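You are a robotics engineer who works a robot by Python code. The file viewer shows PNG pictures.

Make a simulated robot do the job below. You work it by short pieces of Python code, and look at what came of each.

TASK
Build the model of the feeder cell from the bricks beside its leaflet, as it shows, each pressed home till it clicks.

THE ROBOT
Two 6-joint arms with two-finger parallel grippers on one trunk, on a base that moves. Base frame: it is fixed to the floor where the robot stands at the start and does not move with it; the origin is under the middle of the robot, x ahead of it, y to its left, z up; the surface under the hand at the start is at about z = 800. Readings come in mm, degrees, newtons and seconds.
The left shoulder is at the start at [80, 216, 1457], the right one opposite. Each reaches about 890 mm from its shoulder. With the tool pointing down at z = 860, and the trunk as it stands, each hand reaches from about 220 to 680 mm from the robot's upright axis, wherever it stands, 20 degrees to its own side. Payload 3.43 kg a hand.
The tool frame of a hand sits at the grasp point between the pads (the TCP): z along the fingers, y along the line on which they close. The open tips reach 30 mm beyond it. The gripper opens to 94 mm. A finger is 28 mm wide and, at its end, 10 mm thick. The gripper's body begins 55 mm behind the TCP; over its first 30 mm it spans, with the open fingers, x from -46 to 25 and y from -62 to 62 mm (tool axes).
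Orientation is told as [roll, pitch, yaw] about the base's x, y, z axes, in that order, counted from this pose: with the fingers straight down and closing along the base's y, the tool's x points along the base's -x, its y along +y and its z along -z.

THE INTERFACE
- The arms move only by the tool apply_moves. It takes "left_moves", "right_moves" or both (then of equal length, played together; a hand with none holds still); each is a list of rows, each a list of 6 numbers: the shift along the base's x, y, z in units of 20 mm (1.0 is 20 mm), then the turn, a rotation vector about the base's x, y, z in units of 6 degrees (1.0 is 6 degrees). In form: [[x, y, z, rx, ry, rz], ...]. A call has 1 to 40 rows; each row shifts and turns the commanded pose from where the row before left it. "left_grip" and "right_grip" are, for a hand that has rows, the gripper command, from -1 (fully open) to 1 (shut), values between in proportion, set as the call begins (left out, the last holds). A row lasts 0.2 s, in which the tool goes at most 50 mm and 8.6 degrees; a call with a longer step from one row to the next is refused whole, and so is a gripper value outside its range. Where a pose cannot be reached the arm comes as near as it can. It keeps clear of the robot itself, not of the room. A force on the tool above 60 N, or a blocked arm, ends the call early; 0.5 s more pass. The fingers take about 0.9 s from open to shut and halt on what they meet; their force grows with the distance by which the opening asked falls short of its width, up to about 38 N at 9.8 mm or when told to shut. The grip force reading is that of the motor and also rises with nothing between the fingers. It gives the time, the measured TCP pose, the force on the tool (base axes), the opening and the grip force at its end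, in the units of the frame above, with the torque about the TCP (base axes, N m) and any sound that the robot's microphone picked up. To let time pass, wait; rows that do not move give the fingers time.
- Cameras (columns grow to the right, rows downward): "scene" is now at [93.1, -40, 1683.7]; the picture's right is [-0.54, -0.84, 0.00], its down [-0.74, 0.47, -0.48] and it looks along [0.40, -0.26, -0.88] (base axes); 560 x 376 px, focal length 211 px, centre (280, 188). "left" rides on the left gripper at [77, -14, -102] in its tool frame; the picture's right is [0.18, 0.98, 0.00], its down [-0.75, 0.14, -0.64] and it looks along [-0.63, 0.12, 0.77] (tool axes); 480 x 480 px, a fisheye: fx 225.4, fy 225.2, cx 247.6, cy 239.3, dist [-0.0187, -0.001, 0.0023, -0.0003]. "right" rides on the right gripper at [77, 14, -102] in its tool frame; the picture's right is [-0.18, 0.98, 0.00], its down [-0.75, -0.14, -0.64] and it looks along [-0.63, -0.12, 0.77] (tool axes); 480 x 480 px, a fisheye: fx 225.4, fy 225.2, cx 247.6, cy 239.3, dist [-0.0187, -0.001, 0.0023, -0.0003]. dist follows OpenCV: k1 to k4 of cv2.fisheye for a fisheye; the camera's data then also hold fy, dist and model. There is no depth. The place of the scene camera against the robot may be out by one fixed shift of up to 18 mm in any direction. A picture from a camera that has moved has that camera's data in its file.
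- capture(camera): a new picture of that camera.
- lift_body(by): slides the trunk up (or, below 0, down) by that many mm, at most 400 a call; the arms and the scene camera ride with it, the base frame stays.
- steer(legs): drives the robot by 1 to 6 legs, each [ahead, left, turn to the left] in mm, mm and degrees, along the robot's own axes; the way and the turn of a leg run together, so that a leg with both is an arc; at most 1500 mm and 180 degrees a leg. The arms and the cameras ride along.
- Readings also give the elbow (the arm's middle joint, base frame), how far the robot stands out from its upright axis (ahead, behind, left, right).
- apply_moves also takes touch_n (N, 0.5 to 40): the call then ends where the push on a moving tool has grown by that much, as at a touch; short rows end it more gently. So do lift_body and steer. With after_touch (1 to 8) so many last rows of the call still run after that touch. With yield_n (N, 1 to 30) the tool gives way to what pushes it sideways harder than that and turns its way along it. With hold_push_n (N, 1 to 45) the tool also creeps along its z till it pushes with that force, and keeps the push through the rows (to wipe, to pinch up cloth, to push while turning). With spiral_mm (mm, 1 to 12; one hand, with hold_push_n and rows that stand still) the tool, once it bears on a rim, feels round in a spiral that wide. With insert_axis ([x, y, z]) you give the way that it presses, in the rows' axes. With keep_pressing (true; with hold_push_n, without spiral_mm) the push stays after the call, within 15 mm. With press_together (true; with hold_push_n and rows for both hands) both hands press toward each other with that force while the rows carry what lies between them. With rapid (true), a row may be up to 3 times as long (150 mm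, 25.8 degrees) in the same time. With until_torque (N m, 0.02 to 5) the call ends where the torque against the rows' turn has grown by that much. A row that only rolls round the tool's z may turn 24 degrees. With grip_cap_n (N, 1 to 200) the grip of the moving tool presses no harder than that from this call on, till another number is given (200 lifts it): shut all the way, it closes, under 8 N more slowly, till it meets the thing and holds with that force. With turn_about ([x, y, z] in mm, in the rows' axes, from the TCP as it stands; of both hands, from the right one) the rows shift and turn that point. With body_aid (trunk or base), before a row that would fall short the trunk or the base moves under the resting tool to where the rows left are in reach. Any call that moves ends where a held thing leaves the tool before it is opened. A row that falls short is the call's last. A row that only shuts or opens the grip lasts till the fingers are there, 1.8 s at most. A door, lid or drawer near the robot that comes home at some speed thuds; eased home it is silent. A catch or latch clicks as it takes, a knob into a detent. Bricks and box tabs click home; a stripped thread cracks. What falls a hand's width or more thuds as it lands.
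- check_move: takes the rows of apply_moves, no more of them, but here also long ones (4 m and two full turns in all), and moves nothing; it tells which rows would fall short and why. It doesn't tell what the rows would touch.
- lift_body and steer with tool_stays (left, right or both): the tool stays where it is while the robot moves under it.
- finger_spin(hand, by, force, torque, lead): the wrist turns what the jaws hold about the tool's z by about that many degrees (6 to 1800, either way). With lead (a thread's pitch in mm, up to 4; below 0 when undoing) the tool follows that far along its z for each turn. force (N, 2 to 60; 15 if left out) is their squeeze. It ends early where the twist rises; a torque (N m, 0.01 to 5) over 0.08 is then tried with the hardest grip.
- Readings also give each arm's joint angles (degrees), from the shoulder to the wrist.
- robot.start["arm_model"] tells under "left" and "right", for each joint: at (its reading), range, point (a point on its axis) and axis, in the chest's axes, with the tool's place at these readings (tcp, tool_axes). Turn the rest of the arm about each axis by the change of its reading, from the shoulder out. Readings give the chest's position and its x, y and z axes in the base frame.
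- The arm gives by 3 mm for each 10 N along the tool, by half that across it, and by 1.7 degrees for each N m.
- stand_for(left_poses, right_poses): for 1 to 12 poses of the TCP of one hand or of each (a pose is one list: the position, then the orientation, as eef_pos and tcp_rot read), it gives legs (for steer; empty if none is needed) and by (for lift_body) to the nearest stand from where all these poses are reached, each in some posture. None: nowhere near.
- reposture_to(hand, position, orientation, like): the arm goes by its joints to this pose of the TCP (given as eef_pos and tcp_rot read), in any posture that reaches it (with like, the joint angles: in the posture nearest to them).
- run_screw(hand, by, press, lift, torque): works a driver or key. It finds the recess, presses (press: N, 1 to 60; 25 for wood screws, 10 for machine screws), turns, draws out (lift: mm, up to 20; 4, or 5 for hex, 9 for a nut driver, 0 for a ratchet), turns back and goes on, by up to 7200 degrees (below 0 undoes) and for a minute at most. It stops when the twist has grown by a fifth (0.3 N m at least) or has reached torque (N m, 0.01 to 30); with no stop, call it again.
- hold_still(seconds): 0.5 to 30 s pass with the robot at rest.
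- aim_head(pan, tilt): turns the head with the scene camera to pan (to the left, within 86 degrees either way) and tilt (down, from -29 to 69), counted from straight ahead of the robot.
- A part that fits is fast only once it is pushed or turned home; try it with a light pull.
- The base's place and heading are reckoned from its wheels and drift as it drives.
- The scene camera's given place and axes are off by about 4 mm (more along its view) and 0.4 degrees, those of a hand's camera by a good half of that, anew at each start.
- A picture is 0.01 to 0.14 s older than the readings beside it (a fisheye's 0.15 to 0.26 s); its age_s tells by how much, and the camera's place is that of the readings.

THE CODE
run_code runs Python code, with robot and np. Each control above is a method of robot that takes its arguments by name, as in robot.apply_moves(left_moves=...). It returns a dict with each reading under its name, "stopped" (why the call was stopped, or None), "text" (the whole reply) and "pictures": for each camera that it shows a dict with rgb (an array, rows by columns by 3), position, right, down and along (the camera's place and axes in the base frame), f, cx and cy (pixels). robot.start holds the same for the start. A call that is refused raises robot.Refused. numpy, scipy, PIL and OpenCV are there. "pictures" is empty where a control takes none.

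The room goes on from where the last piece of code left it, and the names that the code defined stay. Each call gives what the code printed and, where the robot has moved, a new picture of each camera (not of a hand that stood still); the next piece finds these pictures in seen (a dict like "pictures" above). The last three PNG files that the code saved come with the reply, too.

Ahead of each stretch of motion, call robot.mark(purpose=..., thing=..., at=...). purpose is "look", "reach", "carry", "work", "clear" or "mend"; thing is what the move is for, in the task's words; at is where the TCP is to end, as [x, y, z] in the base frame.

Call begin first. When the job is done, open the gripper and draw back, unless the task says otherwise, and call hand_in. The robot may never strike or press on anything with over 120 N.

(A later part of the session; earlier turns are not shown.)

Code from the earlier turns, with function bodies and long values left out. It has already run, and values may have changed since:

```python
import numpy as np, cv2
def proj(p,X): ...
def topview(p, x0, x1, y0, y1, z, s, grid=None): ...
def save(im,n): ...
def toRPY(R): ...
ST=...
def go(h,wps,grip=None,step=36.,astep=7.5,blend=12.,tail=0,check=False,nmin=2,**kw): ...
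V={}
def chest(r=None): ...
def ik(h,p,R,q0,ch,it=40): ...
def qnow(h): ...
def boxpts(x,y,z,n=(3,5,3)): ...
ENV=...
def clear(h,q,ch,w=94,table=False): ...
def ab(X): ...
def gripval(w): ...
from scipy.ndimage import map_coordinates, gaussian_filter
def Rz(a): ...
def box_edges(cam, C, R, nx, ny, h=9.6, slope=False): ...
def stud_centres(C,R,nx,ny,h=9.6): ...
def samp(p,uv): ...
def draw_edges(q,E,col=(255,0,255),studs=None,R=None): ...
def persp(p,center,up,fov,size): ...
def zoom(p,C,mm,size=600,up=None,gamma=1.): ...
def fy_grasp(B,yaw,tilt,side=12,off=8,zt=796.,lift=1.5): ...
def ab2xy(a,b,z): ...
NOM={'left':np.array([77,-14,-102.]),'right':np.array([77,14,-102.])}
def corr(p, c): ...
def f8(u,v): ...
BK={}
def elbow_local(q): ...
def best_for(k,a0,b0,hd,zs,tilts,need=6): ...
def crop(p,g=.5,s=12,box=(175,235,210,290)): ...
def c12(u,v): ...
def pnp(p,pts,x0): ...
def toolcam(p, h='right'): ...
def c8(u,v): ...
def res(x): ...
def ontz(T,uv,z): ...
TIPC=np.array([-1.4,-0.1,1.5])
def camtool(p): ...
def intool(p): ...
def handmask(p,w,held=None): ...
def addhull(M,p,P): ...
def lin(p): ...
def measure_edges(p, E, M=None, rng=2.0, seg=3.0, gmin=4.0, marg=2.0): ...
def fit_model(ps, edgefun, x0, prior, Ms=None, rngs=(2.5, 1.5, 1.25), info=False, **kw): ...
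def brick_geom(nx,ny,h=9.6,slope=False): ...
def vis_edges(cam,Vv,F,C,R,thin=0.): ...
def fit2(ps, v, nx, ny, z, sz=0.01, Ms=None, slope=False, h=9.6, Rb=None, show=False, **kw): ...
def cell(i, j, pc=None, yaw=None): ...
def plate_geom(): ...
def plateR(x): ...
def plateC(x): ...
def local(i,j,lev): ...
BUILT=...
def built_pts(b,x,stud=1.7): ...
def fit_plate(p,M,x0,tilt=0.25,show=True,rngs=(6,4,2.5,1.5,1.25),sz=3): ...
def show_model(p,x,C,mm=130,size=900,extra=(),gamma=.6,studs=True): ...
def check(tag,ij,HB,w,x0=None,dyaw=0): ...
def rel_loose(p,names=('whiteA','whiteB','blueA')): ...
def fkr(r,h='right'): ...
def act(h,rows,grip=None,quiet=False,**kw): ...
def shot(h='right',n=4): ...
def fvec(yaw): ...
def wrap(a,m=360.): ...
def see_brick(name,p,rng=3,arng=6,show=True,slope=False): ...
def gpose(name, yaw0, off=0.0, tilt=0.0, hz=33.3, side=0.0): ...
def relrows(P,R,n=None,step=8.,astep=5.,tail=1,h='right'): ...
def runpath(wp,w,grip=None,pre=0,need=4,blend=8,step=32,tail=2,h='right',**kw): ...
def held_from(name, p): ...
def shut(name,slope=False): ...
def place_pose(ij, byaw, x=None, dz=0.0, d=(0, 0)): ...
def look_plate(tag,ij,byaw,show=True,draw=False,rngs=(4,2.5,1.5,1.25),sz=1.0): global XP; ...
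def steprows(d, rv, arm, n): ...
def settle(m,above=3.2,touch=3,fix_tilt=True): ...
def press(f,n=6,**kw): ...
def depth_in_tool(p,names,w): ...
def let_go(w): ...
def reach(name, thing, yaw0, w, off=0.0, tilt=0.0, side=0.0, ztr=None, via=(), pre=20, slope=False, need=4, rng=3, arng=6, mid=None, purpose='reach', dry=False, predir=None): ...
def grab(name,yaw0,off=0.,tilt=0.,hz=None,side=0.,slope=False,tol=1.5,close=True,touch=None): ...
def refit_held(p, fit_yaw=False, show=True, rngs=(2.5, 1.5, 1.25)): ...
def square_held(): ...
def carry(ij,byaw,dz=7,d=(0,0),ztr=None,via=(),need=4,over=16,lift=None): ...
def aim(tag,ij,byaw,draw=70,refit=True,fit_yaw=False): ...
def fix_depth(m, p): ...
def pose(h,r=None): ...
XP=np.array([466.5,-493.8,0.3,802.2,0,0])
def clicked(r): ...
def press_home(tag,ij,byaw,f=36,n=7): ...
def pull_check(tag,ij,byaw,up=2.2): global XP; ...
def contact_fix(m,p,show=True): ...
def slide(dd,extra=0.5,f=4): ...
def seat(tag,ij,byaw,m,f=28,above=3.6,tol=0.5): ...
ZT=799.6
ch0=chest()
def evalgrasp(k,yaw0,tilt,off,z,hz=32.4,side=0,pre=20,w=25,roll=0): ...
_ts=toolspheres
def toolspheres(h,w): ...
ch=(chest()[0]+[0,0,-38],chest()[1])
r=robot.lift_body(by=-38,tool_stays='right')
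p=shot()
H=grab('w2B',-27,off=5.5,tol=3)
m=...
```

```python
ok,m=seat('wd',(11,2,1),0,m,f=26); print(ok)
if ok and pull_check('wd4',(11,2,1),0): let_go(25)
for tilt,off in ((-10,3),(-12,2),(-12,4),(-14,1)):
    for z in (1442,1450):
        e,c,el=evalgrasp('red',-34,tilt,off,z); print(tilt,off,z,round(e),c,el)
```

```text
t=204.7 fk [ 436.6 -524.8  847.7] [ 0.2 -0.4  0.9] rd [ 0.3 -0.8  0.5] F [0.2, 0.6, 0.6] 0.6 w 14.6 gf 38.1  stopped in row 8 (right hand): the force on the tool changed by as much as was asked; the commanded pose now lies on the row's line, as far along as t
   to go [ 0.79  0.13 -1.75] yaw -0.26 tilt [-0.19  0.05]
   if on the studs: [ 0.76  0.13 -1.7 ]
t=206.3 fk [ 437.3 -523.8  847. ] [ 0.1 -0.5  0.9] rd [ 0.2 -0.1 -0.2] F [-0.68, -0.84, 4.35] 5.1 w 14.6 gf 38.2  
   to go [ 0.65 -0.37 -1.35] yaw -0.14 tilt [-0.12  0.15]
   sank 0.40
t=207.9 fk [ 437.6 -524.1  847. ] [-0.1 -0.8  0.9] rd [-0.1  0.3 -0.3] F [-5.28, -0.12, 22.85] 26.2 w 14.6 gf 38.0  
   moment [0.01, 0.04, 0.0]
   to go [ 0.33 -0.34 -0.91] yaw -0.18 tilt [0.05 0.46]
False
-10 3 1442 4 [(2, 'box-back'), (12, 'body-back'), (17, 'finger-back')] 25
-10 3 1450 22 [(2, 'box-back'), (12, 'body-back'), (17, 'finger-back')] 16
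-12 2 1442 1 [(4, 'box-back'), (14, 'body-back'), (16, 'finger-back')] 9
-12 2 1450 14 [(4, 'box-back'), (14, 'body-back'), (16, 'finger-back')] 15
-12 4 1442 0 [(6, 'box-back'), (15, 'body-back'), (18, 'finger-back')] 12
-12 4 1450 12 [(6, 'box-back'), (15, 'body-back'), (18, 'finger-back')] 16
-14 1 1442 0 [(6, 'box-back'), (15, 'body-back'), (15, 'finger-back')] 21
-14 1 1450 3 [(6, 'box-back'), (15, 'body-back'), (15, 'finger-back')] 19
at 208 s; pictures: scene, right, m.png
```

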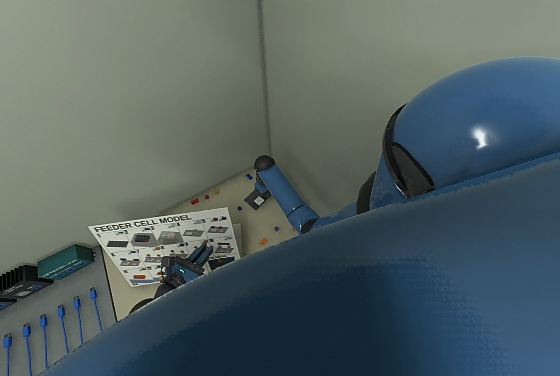

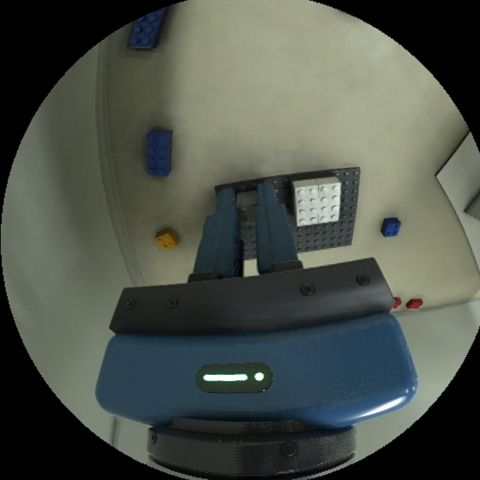

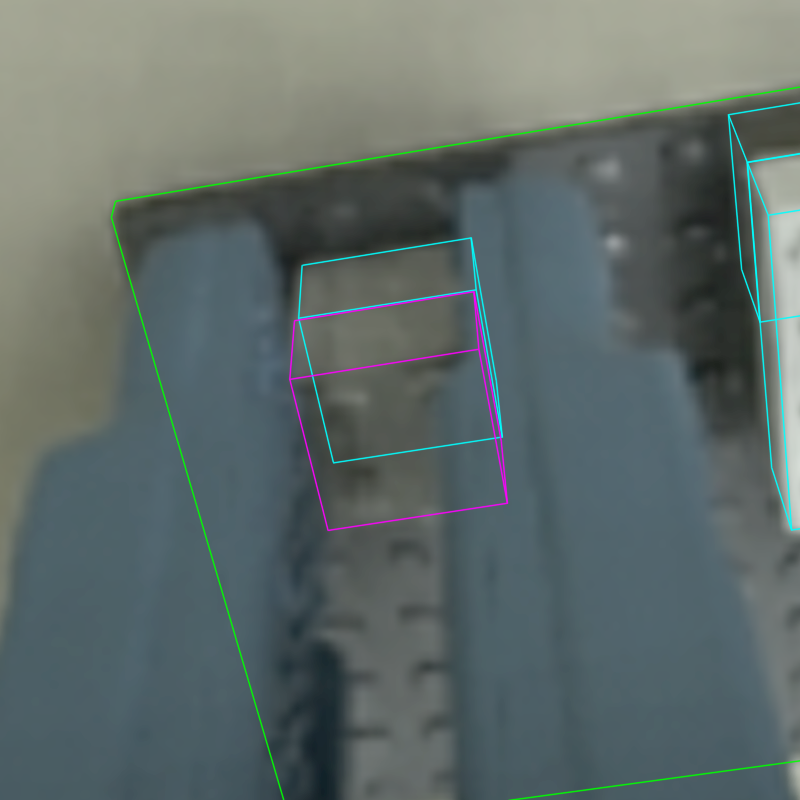

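```python
ok,m=press_home('wd5',(11,2,1),0,f=38,n=5); print(ok)
save(np.hstack([crop(V[n],.5,12,(175,235,225,270)) for n in ('wdt','wdp','wd5')]),'a.png')
```

```text
t=209.1 fk [ 437.3 -524.8  846.8] [-0.1 -1.1  0.9] rd [-0.1  0.1 -0.5] F [-7.98, -0.19, 35.14] 37.2 w 14.6 gf 38.0  
   moment [0.04, 0.02, 0.01]
   to go [ 0.31 -0.3  -0.44] yaw -0.19 tilt [0.1  0.74]
False
at 209 s; pictures: scene, a.png
```

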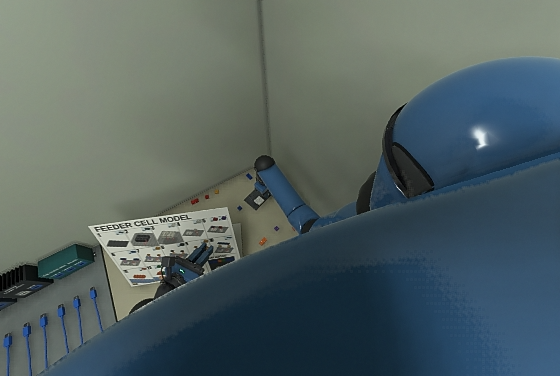

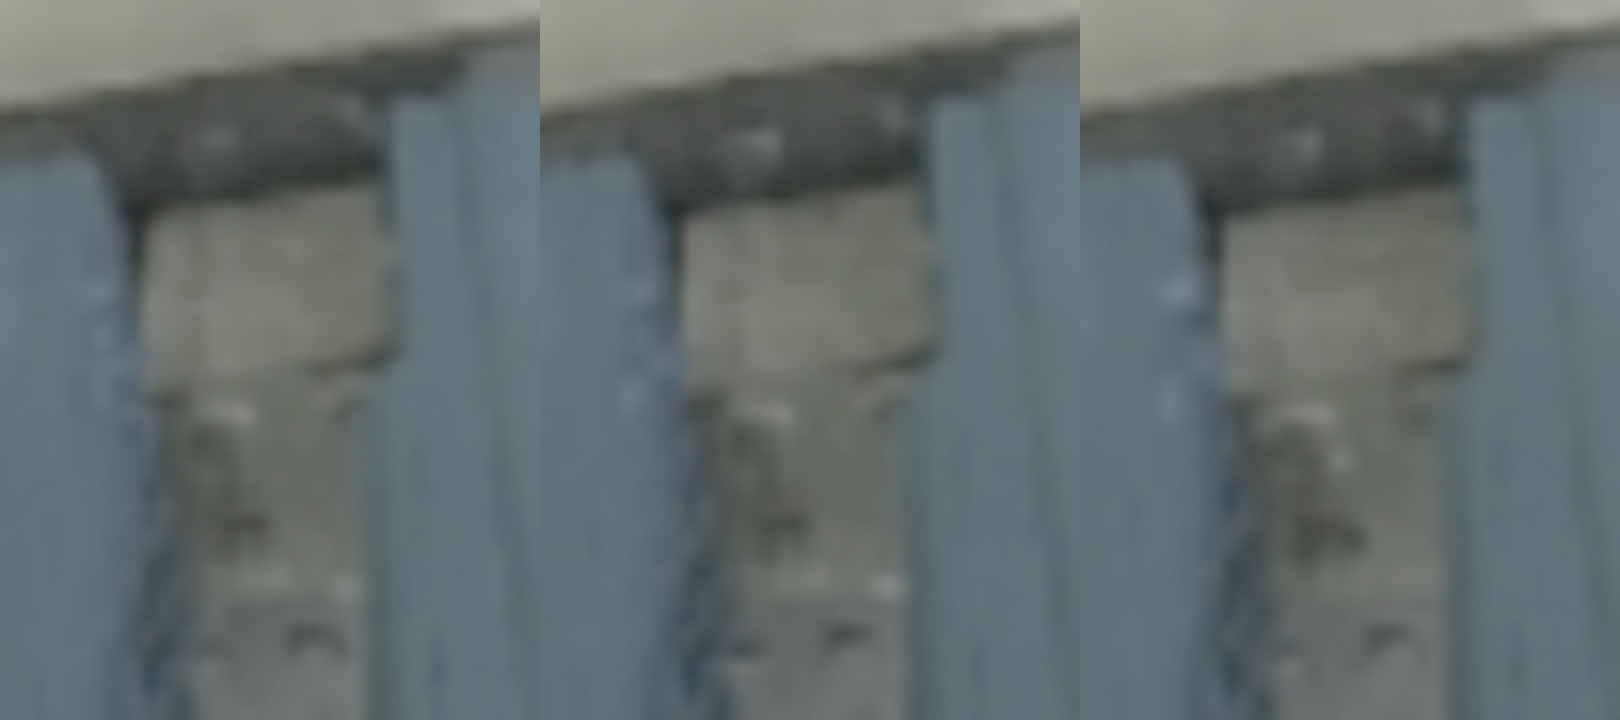

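```python
for n in ('wd1','wdt','wds','wdp','wd5'):
    p=V[n]; (c,Q),x,sd=refit_held(p,show=False); P,R=camtool(p)
    t0=Rz(toRPY(R)[2])@np.array([-0.1,0.4,0]); hull=brick_geom(2,2,11.3)[0]@ST.held['R'].T+ST.held['hb']
    xx=fit_plate(p,handmask(p,p['w'],held=hull),[465.5,-492.2,0.6,ZT+3.2,t0[0],t0[1]],show=False,rngs=(4,2.5,1.5,1.25),sz=1)
    T=intool(p); prof=[]
    zs=np.arange(-22,22,0.1); X=np.stack([np.broadcast_to(zs[:,None],(len(zs),7)),np.broadcast_to(np.linspace(-5,3,7),(len(zs),7)),np.full((len(zs),7),34.)],-1)
    u=proj(T,X); I=map_coordinates(p['rgb'].astype(float).mean(2),[u[...,1],u[...,0]],order=3).mean(1); V[n]['prof']=I
    print(n,'held x',np.round(x,2),'plate',np.round(xx,2),'tool',np.round(P,1))
import matplotlib
matplotlib.use('Agg'); import matplotlib.pyplot as plt
plt.figure(figsize=(14,7))
for n in ('wd1','wdt','wds','wdp','wd5'): plt.plot(zs,V[n]['prof'],label=n)
plt.legend(); plt.grid(); plt.xticks(range(-22,23,2)); plt.savefig('a.png'); plt.close()
```

```text
wd1 held x [-0.   0.  -0.1] plate [ 465.43 -492.22    0.61  801.58    0.05    0.42] tool [ 436.4 -525.   851.4]
wdt held x [-0.01  0.   -0.13] plate [ 466.99 -492.33    0.67  801.9    -0.02    0.4 ] tool [ 436.6 -524.8  847.7]
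wds held x [ 0.   -0.   -0.04] plate [ 467.53 -491.83    0.79  801.65    0.08    0.47] tool [ 437.3 -523.8  847. ]
wdp held x [-0.19 -0.    0.09] plate [ 467.68 -492.29    0.75  802.14   -0.03    0.41] tool [ 437.6 -524.1  847. ]
wd5 held x [-0.32  0.   -0.06] plate [ 467.6  -492.96    0.69  802.41    0.05    0.44] tool [ 437.3 -524.8  846.8]
Traceback (most recent call last):
  File "code102", line 10, in <module>
    import matplotlib
ModuleNotFoundError: No module named 'matplotlib'
at 209 s; pictures: none, as the robot has not moved
```

```python
rows=steprows([-1.1,0,0],[0,0.8,0],m[3],3)+[[0.]*6]*3
r=act('right',rows,hold_push_n=32); print(r['right_moment'],r['right_force'])
m=look_plate('wd6',(11,2,1),0,show=False); (c,Q),x,sd=refit_held(V['wd6'])
```

```text
t=210.5 fk [ 437.9 -524.2  846.6] [-0.2 -0.5  0.9] rd [-0.3 -0.5 -0.4] F [-5.48, 0.11, 31.45] 32.6 w 14.6 gf 37.6  
[-0.01, -0.15, -0.01] [-4.9, 1.0, 32.6]
   to go [ 0.28 -0.32 -0.29] yaw -0.18 tilt [0.22 0.14]
   held refit [-0.48  0.    0.23] sd [0.19 0.01 0.29] n 10 rms 0.13
at 211 s; pictures: scene
```

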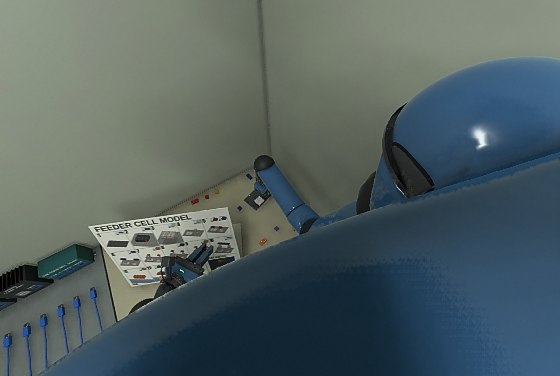

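```python
def profile(p,ys=(-5,3),z=34.):
    T=intool(p); xs=np.arange(-30,24,0.1); X=np.stack([np.broadcast_to(xs[:,None],(len(xs),7)),np.broadcast_to(np.linspace(*ys,7),(len(xs),7)),np.full((len(xs),7),z)],-1)
    u=proj(T,X); return xs,map_coordinates(p['rgb'].astype(float).mean(2),[u[...,1],u[...,0]],order=3).mean(1)
def plotprof(names,marks=(),**kw):
    im=np.full((800,1400,3),255,np.uint8); cols=[(0,0,0),(255,0,0),(0,160,0),(0,0,255),(200,120,0),(160,0,160)]
    for x in range(-30,25,2): c=int((x+30)/54*1400); cv2.line(im,(c,0),(c,800),(220,220,220)); cv2.putText(im,str(x),(c,790),0,.45,(0,0,0))
    for k,n in enumerate(names):
        xs,I=profile(V[n],**kw); cv2.polylines(im,[np.stack([(xs+30)/54*1400,760-I*6],1).astype(np.int32)],False,cols[k],1,cv2.LINE_AA); cv2.putText(im,n,(20,20+20*k),0,.6,cols[k])
    return im
save(plotprof(['wd1','wdt','wds','wdp','wd5','wd6']),'a.png')
o=NOM['right']-TIPC
def app(x,z): return o[0]+(x-o[0])*(34-o[2])/(z-o[2])
hb=ST.held['hb']; print(hb,'upper near-bottom',app(hb[0]+7.9,hb[2]),'near-top',app(hb[0]+7.9,hb[2]-9.6),'far-top',app(hb[0]-7.9,hb[2]-9.6),'lower near-bottom if seated',app(hb[0]+7.9,hb[2]+9.6),'with 1.7 gap',app(hb[0]+7.9,hb[2]+11.3))
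V['wd6']=shot(n=16); save(np.hstack([crop(V[n],.5,14,(175,235,225,270)) for n in ('wd1','wd6')]),'b.png')
```

```text
[-5.8004684  -0.18       34.27157772] upper near-bottom 2.2499363997148123 near-top -3.4536729618657347 far-top -20.40360865489839 lower near-bottom if seated 7.210462858622918 with 1.7 gap 8.022302479513101
at 211 s; pictures: a.png, b.png
```

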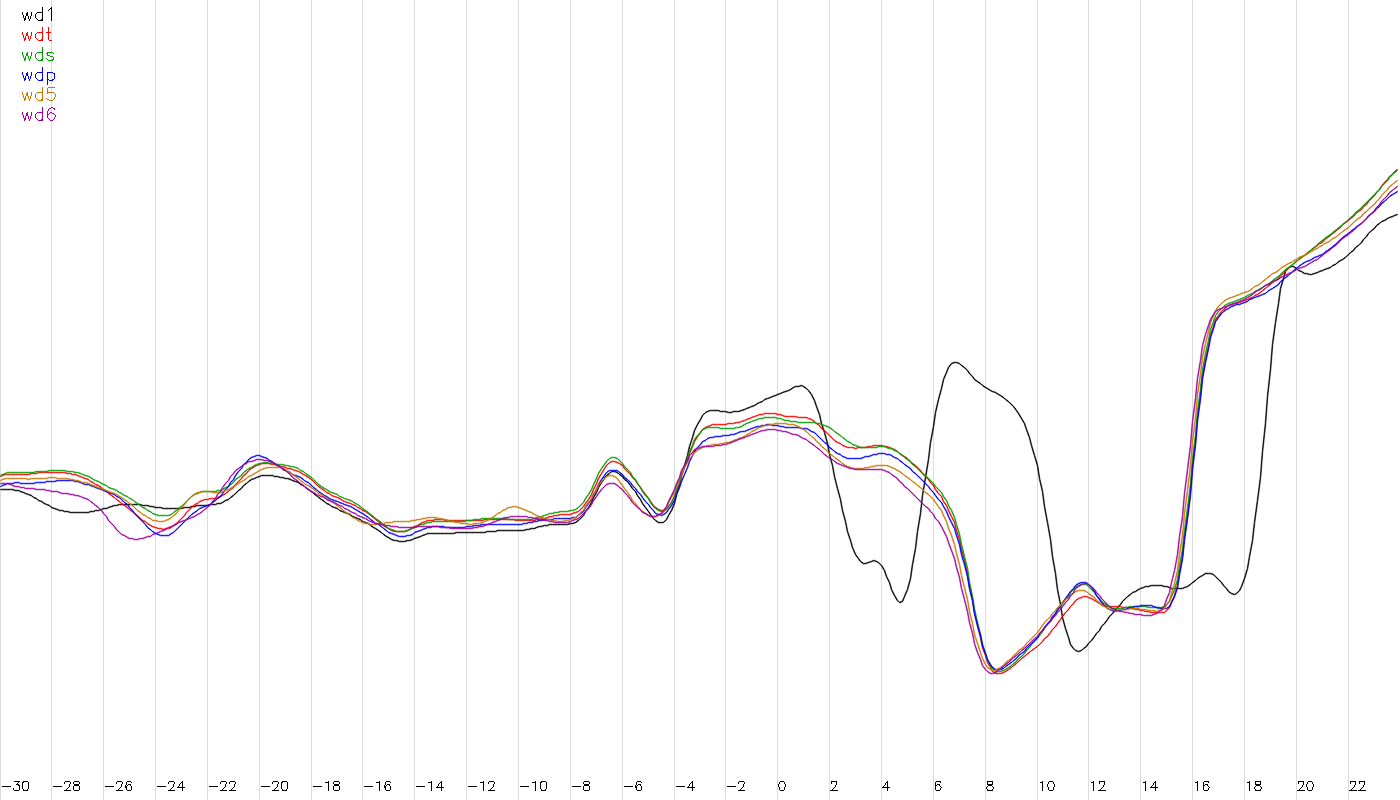

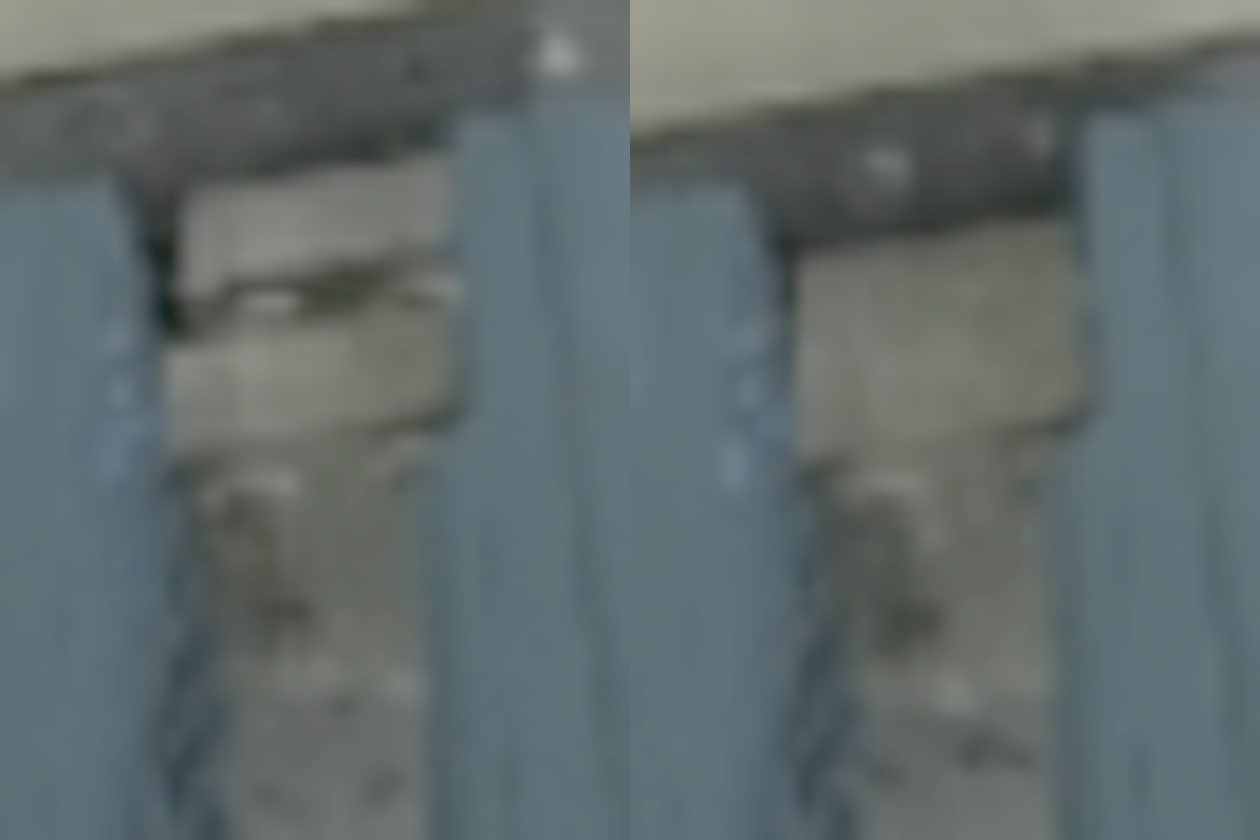

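```python
robot.mark(purpose='mend',thing=ST.thing,at=list(pose('right')[0]+[5,0,8]))
press(1,6)
act('right',[[0.]*6]*2,grip=gripval(25))
act('right',[[0,0,4/20,0,0,0],[2/20,0,4/20,0,0,0],[3/20,0,3/20,0,0,0],[0.]*6,[0.]*6])
p=V['wd7']=shot(n=8); P,R=camtool(p); M=handmask(p,25)
tmp=BUILT[:]; BUILT.append(('t',11,2,1,2,2,0,False)); x=fit_plate(p,M,[XP[0],XP[1],XP[2],ZT+3.2,-0.1,0.4],sz=1)
C=plateR(x)@local(11,2,1)+plateC(x)
save(np.hstack([show_model(p,x,C,45,750,studs=False),zoom(p,C,45,750,gamma=.6)['rgb']]),'a.png'); BUILT[:]=tmp
```

```text
t=211.9 fk [ 437.  -524.2  846.4] [0.1 0.4 0.9] rd [-0.1 -0.8  0.1] F [-0.7, 0.16, 6.47] 1.7 w 14.6 gf 37.8  
t=212.9 fk [ 437.5 -524.1  845.4] [0.1 0.4 0.9] rd [-0.2 -0.4 -0.1] F [-0.14, -0.36, 0.8] 0.6 w 24.4 gf 0.2  
t=214.0 fk [ 442.6 -523.9  856.7] [0.1 0.4 0.9] rd [-0.1  0.   0.4] F [0.24, 0.28, -0.04] 0.0 w 24.4 gf 0.0  
   plate [ 467.76 -491.79    0.79  802.4     0.05    0.44   -0.19] sd [0.38 0.11 0.08 0.61 0.14 0.17 0.2 ] n 75 rms 0.14
at 214 s; pictures: scene, right, left, a.png
```

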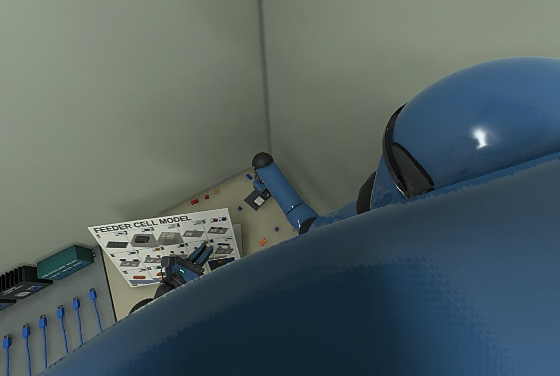

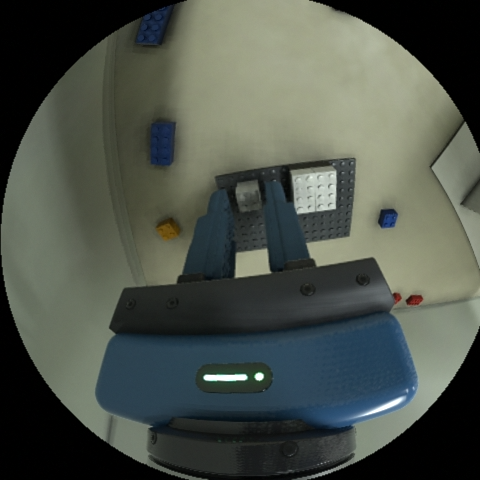

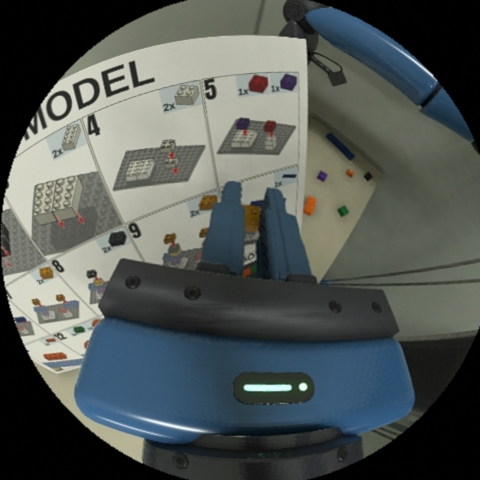

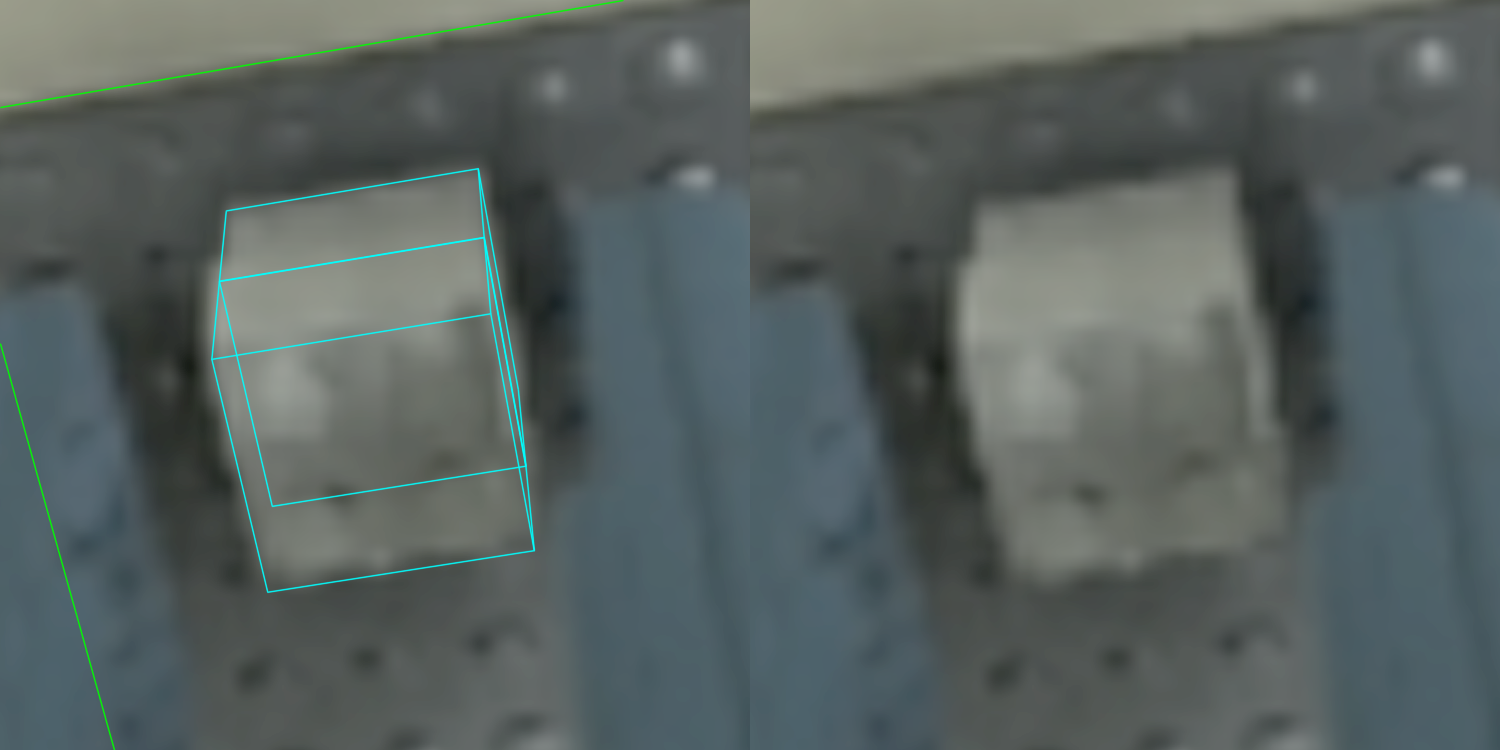

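```python
p=V['wd7']=shot(n=24)
q=zoom(p,C,36,900); im=q['rgb'].astype(float); im=np.clip((im-12)/(95-12),0,1)**0.9*255
q2=dict(q); q2['rgb']=im.astype(np.uint8).copy()
for lev in (0,1): draw_edges(q2,box_edges(q['position'],plateR(x)@local(11,2,lev)+plateC(x),plateR(x),2,2),(0,255,255))
draw_edges(q2,[],(255,0,255),studs=stud_centres(C,plateR(x),2,2))
save(np.hstack([im.astype(np.uint8),q2['rgb']]),'a.png')
```

```text
at 214 s; pictures: a.png
```

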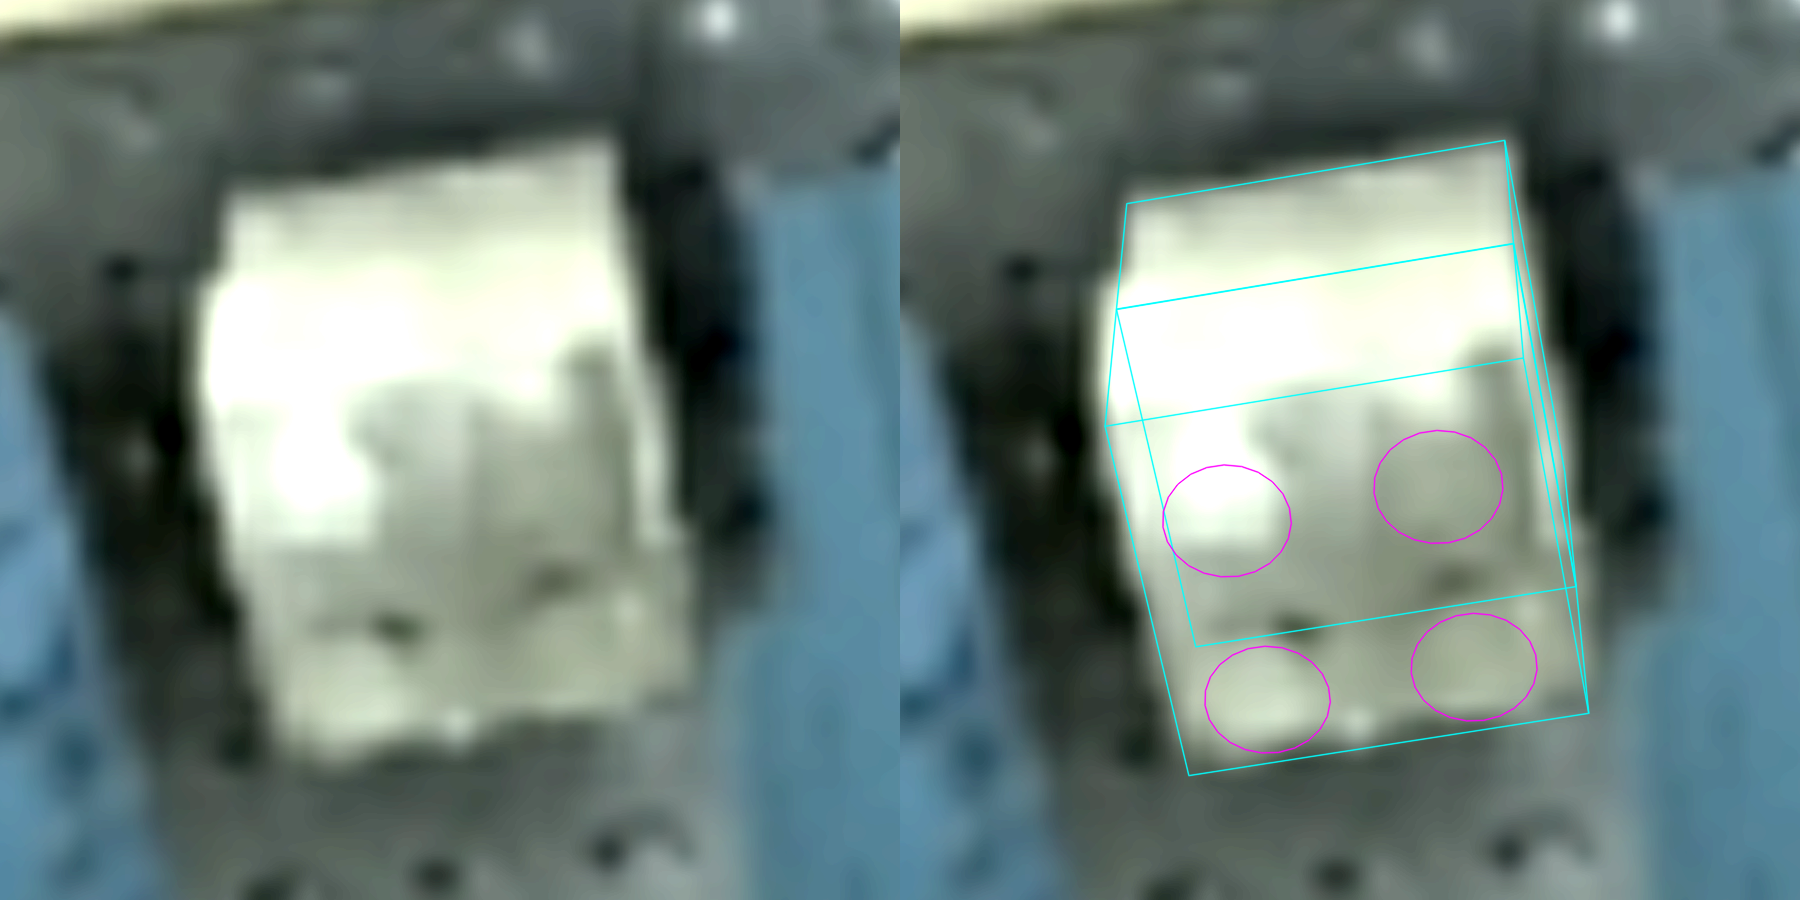

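```python
act('right',[[0.]*6],grip=gripval(1.0))
r=act('right',[[0,0,-0.7/20,0,0,0]]*9,touch_n=2); z0=pose('right')[0][2]
def plate_rel(tag):
    p=V[tag]=shot(n=6); P,R=camtool(p); tmp=BUILT[:]; BUILT.append(('t',11,2,1,2,2,0,False))
    x=fit_plate(p,handmask(p,p['w']),[XP[0],XP[1],XP[2],ZT+3.2,-0.1,0.4],sz=1,show=False); BUILT[:]=tmp
    print('   tool against brick place',np.round(P-(plateR(x)@local(11,2,1)+plateC(x)),2),'plate',np.round(x[:3],1))
plate_rel('wd8')
r=slide(np.array([1.1,0.35,0]),extra=0.6,f=4); plate_rel('wd9')
r=press(28,6); print(r['right_moment']); plate_rel('wd10')
```

```text
t=214.8 fk [ 442.6 -524.   856.6] [0.1 0.4 0.9] rd [-0.1 -0.   0.3] F [-0.04, -0.32, 0.04] 0.7 w 0.1 gf 29.3  
t=216.0 fk [ 442.1 -524.4  855.2] [0.1 0.4 0.9] rd [-0.5 -0.7 -0.2] F [-1.0, -1.1, 0.8] 0.8 w 0.1 gf 29.7  stopped in row 3 (right hand): the force on the tool changed by as much as was asked; the commanded pose now lies on the row's line, as far along as t
   tool against brick place [-1.48  0.07 43.45] plate [ 467.2 -492.2    0.7]
t=217.8 fk [ 443.7 -523.8  855.8] [0.1 0.4 0.9] rd [-0.5  0.   0.2] F [-1.22, 0.27, 4.11] 4.6 w 0.1 gf 29.6  
   tool against brick place [-0.23  0.29 43.66] plate [ 467.4 -491.8    0.8]
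t=219.2 fk [ 443.  -523.9  855.8] [-0.1  0.1  0.9] rd [ 0.2  0.2 -0. ] F [-4.64, -0.1, 23.85] 28.0 w 0.1 gf 29.2  
[-0.02, 0.17, 0.02]
   tool against brick place [-0.63  0.25 43.57] plate [ 467.2 -491.9    0.7]
at 219 s; pictures: scene, right
```

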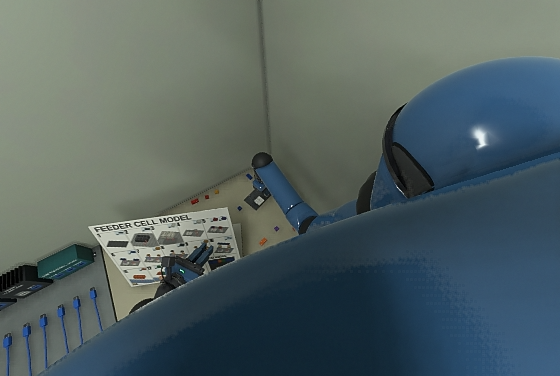

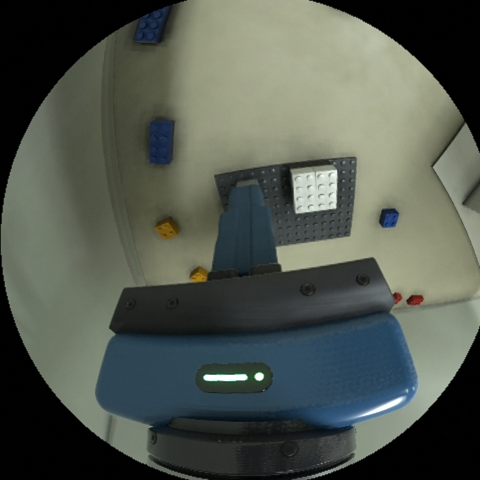

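```python
import inspect
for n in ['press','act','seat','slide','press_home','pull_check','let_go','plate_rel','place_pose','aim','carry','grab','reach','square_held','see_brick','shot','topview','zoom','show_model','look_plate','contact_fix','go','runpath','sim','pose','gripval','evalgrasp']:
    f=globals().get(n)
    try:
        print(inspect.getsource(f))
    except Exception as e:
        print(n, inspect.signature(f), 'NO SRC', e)
```

```text
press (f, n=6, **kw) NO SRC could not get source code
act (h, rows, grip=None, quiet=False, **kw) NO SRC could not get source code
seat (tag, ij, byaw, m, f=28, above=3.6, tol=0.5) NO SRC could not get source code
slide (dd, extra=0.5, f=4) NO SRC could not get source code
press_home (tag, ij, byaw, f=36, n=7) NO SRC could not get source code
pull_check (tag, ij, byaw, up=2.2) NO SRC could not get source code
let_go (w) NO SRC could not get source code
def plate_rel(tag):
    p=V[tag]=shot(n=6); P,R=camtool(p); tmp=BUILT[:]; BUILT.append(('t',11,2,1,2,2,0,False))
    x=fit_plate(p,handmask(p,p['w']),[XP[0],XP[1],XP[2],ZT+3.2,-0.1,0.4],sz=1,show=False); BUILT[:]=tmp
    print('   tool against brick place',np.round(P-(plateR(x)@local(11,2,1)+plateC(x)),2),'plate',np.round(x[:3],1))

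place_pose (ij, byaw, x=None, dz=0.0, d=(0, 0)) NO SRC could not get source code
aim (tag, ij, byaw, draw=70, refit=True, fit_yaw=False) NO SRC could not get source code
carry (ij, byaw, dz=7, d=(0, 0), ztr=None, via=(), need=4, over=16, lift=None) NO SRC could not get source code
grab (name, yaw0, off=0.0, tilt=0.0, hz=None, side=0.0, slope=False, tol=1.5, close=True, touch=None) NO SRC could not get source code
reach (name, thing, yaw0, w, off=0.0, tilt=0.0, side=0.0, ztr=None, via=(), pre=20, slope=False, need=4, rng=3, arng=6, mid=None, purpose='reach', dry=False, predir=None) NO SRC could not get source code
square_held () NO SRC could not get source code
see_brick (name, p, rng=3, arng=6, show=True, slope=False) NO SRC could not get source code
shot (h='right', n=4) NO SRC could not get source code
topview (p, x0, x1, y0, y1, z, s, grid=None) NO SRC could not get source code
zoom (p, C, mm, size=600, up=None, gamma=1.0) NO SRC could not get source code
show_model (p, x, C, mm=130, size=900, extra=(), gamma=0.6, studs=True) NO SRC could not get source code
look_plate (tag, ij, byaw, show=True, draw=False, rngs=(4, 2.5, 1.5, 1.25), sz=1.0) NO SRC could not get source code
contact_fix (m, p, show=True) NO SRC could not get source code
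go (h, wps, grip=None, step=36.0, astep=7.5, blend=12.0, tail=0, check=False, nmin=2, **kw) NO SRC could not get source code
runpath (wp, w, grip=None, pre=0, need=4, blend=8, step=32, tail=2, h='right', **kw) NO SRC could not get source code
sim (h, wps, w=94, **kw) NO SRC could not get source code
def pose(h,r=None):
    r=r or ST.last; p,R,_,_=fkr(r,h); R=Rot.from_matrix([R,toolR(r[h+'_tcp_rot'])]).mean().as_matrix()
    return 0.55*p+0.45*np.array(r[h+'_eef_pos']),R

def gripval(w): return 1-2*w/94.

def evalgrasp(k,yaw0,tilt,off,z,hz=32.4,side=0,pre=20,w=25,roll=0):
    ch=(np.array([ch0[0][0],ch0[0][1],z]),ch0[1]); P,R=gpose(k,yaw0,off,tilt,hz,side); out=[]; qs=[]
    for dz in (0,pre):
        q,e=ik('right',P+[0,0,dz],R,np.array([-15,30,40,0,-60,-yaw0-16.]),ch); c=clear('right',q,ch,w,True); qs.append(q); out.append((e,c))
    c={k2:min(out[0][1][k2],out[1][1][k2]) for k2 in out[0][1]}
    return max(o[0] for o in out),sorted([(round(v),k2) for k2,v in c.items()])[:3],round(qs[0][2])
at 219 s; pictures: none, as the robot has not moved
```

```python
robot.mark(purpose='work',thing='upper white 2x2',at=[443,-524,857])
r=press(1.5,6)
plate_rel('w2B_u')
p=V['w2B_u']
C=plateR(XP)@local(11,2,1)+plateC(XP)
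save(zoom(p,C,70,800,gamma=0.8),'z1.png') if True else None
print(ST.held)
print(BUILT)
```

```text
t=220.8 fk [ 443.3 -523.   855.7] [0.1 0.3 0.9] rd [-0.4 -0.3 -0.1] F [-1.04, -0.22, 4.71] 2.2 w 0.1 gf 29.9  
   tool against brick place [ 0.05 -0.07 43.32] plate [ 467.  -490.8    0.4]
Traceback (most recent call last):
  File "code109", line 6, in <module>
    save(zoom(p,C,70,800,gamma=0.8),'z1.png') if True else None
    ~~~~^^^^^^^^^^^^^^^^^^^^^^^^^^^^^^^^^^^^^
AttributeError: 'dict' object has no attribute '__array_interface__'
at 221 s; pictures: scene
```

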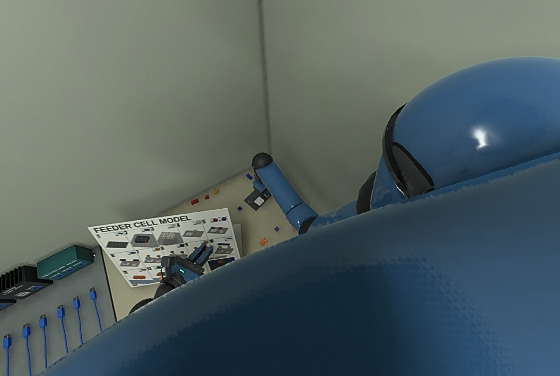

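```python
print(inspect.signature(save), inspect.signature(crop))
z=zoom(p,C,70,800,gamma=0.8)
print(type(z), z.keys() if isinstance(z,dict) else None)
from PIL import Image
Image.fromarray(z['rgb']).save('z1.png')
Image.fromarray(p['rgb']).resize((960,960),Image.LANCZOS).save('z2.png')
print(ST.held)
print(BUILT)
print([k for k in V.keys()])
```

```text
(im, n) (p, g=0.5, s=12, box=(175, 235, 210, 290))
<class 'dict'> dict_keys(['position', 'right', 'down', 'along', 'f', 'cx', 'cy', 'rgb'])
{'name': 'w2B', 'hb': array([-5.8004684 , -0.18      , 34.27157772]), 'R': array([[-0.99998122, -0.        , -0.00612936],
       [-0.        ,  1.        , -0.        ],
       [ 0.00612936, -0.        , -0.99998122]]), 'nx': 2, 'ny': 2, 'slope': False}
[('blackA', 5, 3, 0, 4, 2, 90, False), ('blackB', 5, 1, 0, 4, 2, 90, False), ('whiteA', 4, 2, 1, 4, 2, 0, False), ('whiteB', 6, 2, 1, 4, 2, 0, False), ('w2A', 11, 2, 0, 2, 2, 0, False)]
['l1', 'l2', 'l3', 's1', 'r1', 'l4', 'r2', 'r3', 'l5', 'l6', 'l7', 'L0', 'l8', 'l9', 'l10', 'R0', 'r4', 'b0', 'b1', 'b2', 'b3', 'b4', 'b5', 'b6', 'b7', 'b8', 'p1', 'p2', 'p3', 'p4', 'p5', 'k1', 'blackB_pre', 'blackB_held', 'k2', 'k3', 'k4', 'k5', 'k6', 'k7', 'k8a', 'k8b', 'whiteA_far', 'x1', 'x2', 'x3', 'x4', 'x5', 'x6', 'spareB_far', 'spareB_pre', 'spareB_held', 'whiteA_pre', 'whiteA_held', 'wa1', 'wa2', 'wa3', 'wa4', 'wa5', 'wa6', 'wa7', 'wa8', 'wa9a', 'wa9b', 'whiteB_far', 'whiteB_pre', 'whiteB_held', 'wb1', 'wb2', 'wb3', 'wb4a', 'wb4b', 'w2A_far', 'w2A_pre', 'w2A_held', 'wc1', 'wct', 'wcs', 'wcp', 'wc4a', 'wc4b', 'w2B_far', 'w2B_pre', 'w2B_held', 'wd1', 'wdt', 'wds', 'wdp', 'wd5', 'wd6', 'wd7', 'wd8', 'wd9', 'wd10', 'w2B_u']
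at 221 s; pictures: z1.png, z2.png
```

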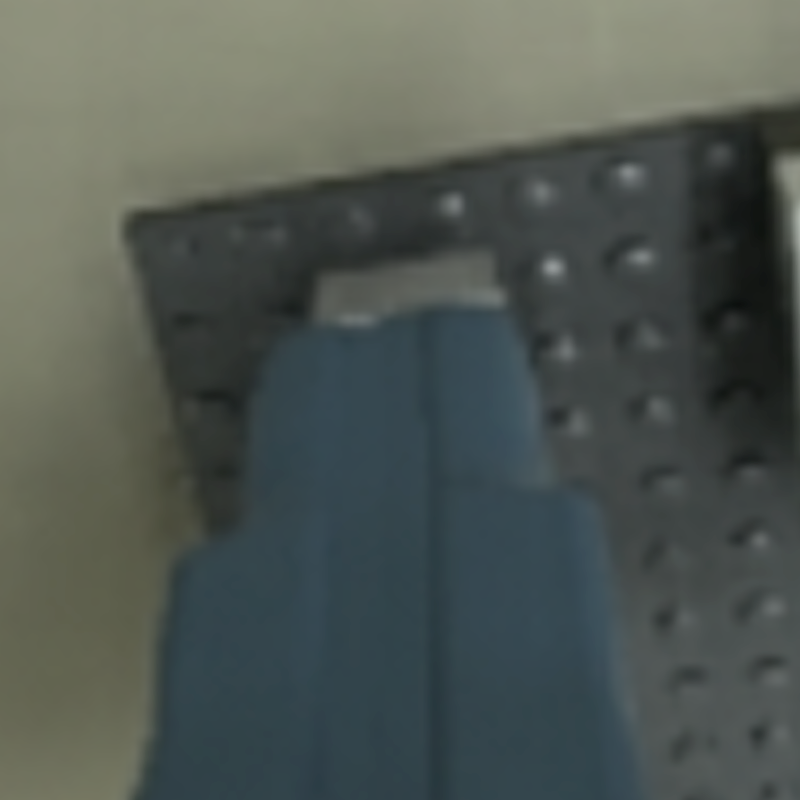

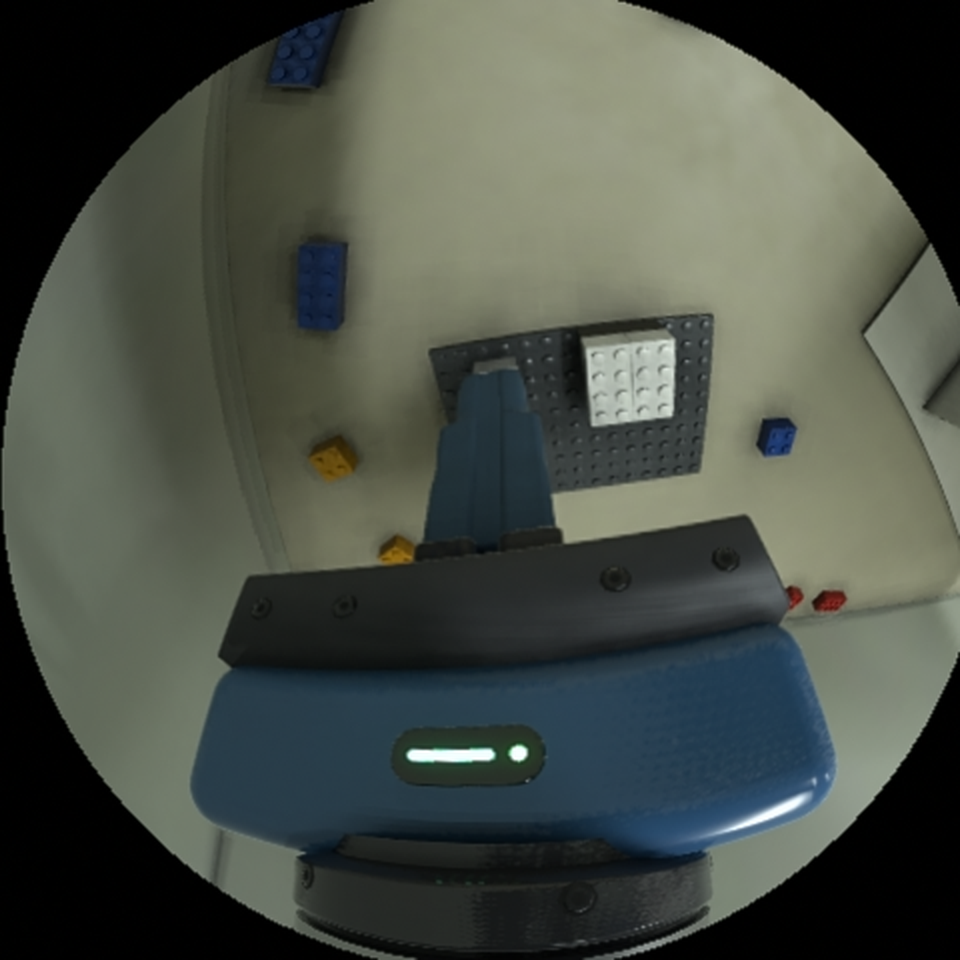

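```python
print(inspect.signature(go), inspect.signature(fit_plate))
P,R=pose('right')
robot.mark(purpose='mend',thing='upper white 2x2',at=list(P+[0,0,10]))
r=act('right',[[0,0,0.2,0,0,0]])
r=act('right',[[0,0,0.15,0,0,0],[0,0,0.15,0,0,0],[0,0,0,0,0,0],[0,0,0,0,0,0]],grip=gripval(27))
p=V['w2B_v']=shot(n=8)
z=zoom(p,C+[0,0,5],50,900,gamma=0.8)
Image.fromarray(z['rgb']).save('z1.png')
```

```text
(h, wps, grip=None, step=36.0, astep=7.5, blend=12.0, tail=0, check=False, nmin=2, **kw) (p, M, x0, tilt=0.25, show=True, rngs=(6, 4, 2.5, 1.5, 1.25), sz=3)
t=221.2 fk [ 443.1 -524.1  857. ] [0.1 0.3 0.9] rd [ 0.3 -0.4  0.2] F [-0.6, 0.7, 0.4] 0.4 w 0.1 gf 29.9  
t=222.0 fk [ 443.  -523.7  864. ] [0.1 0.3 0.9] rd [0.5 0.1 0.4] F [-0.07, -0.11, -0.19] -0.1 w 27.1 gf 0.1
at 222 s; pictures: scene, right, z1.png
```

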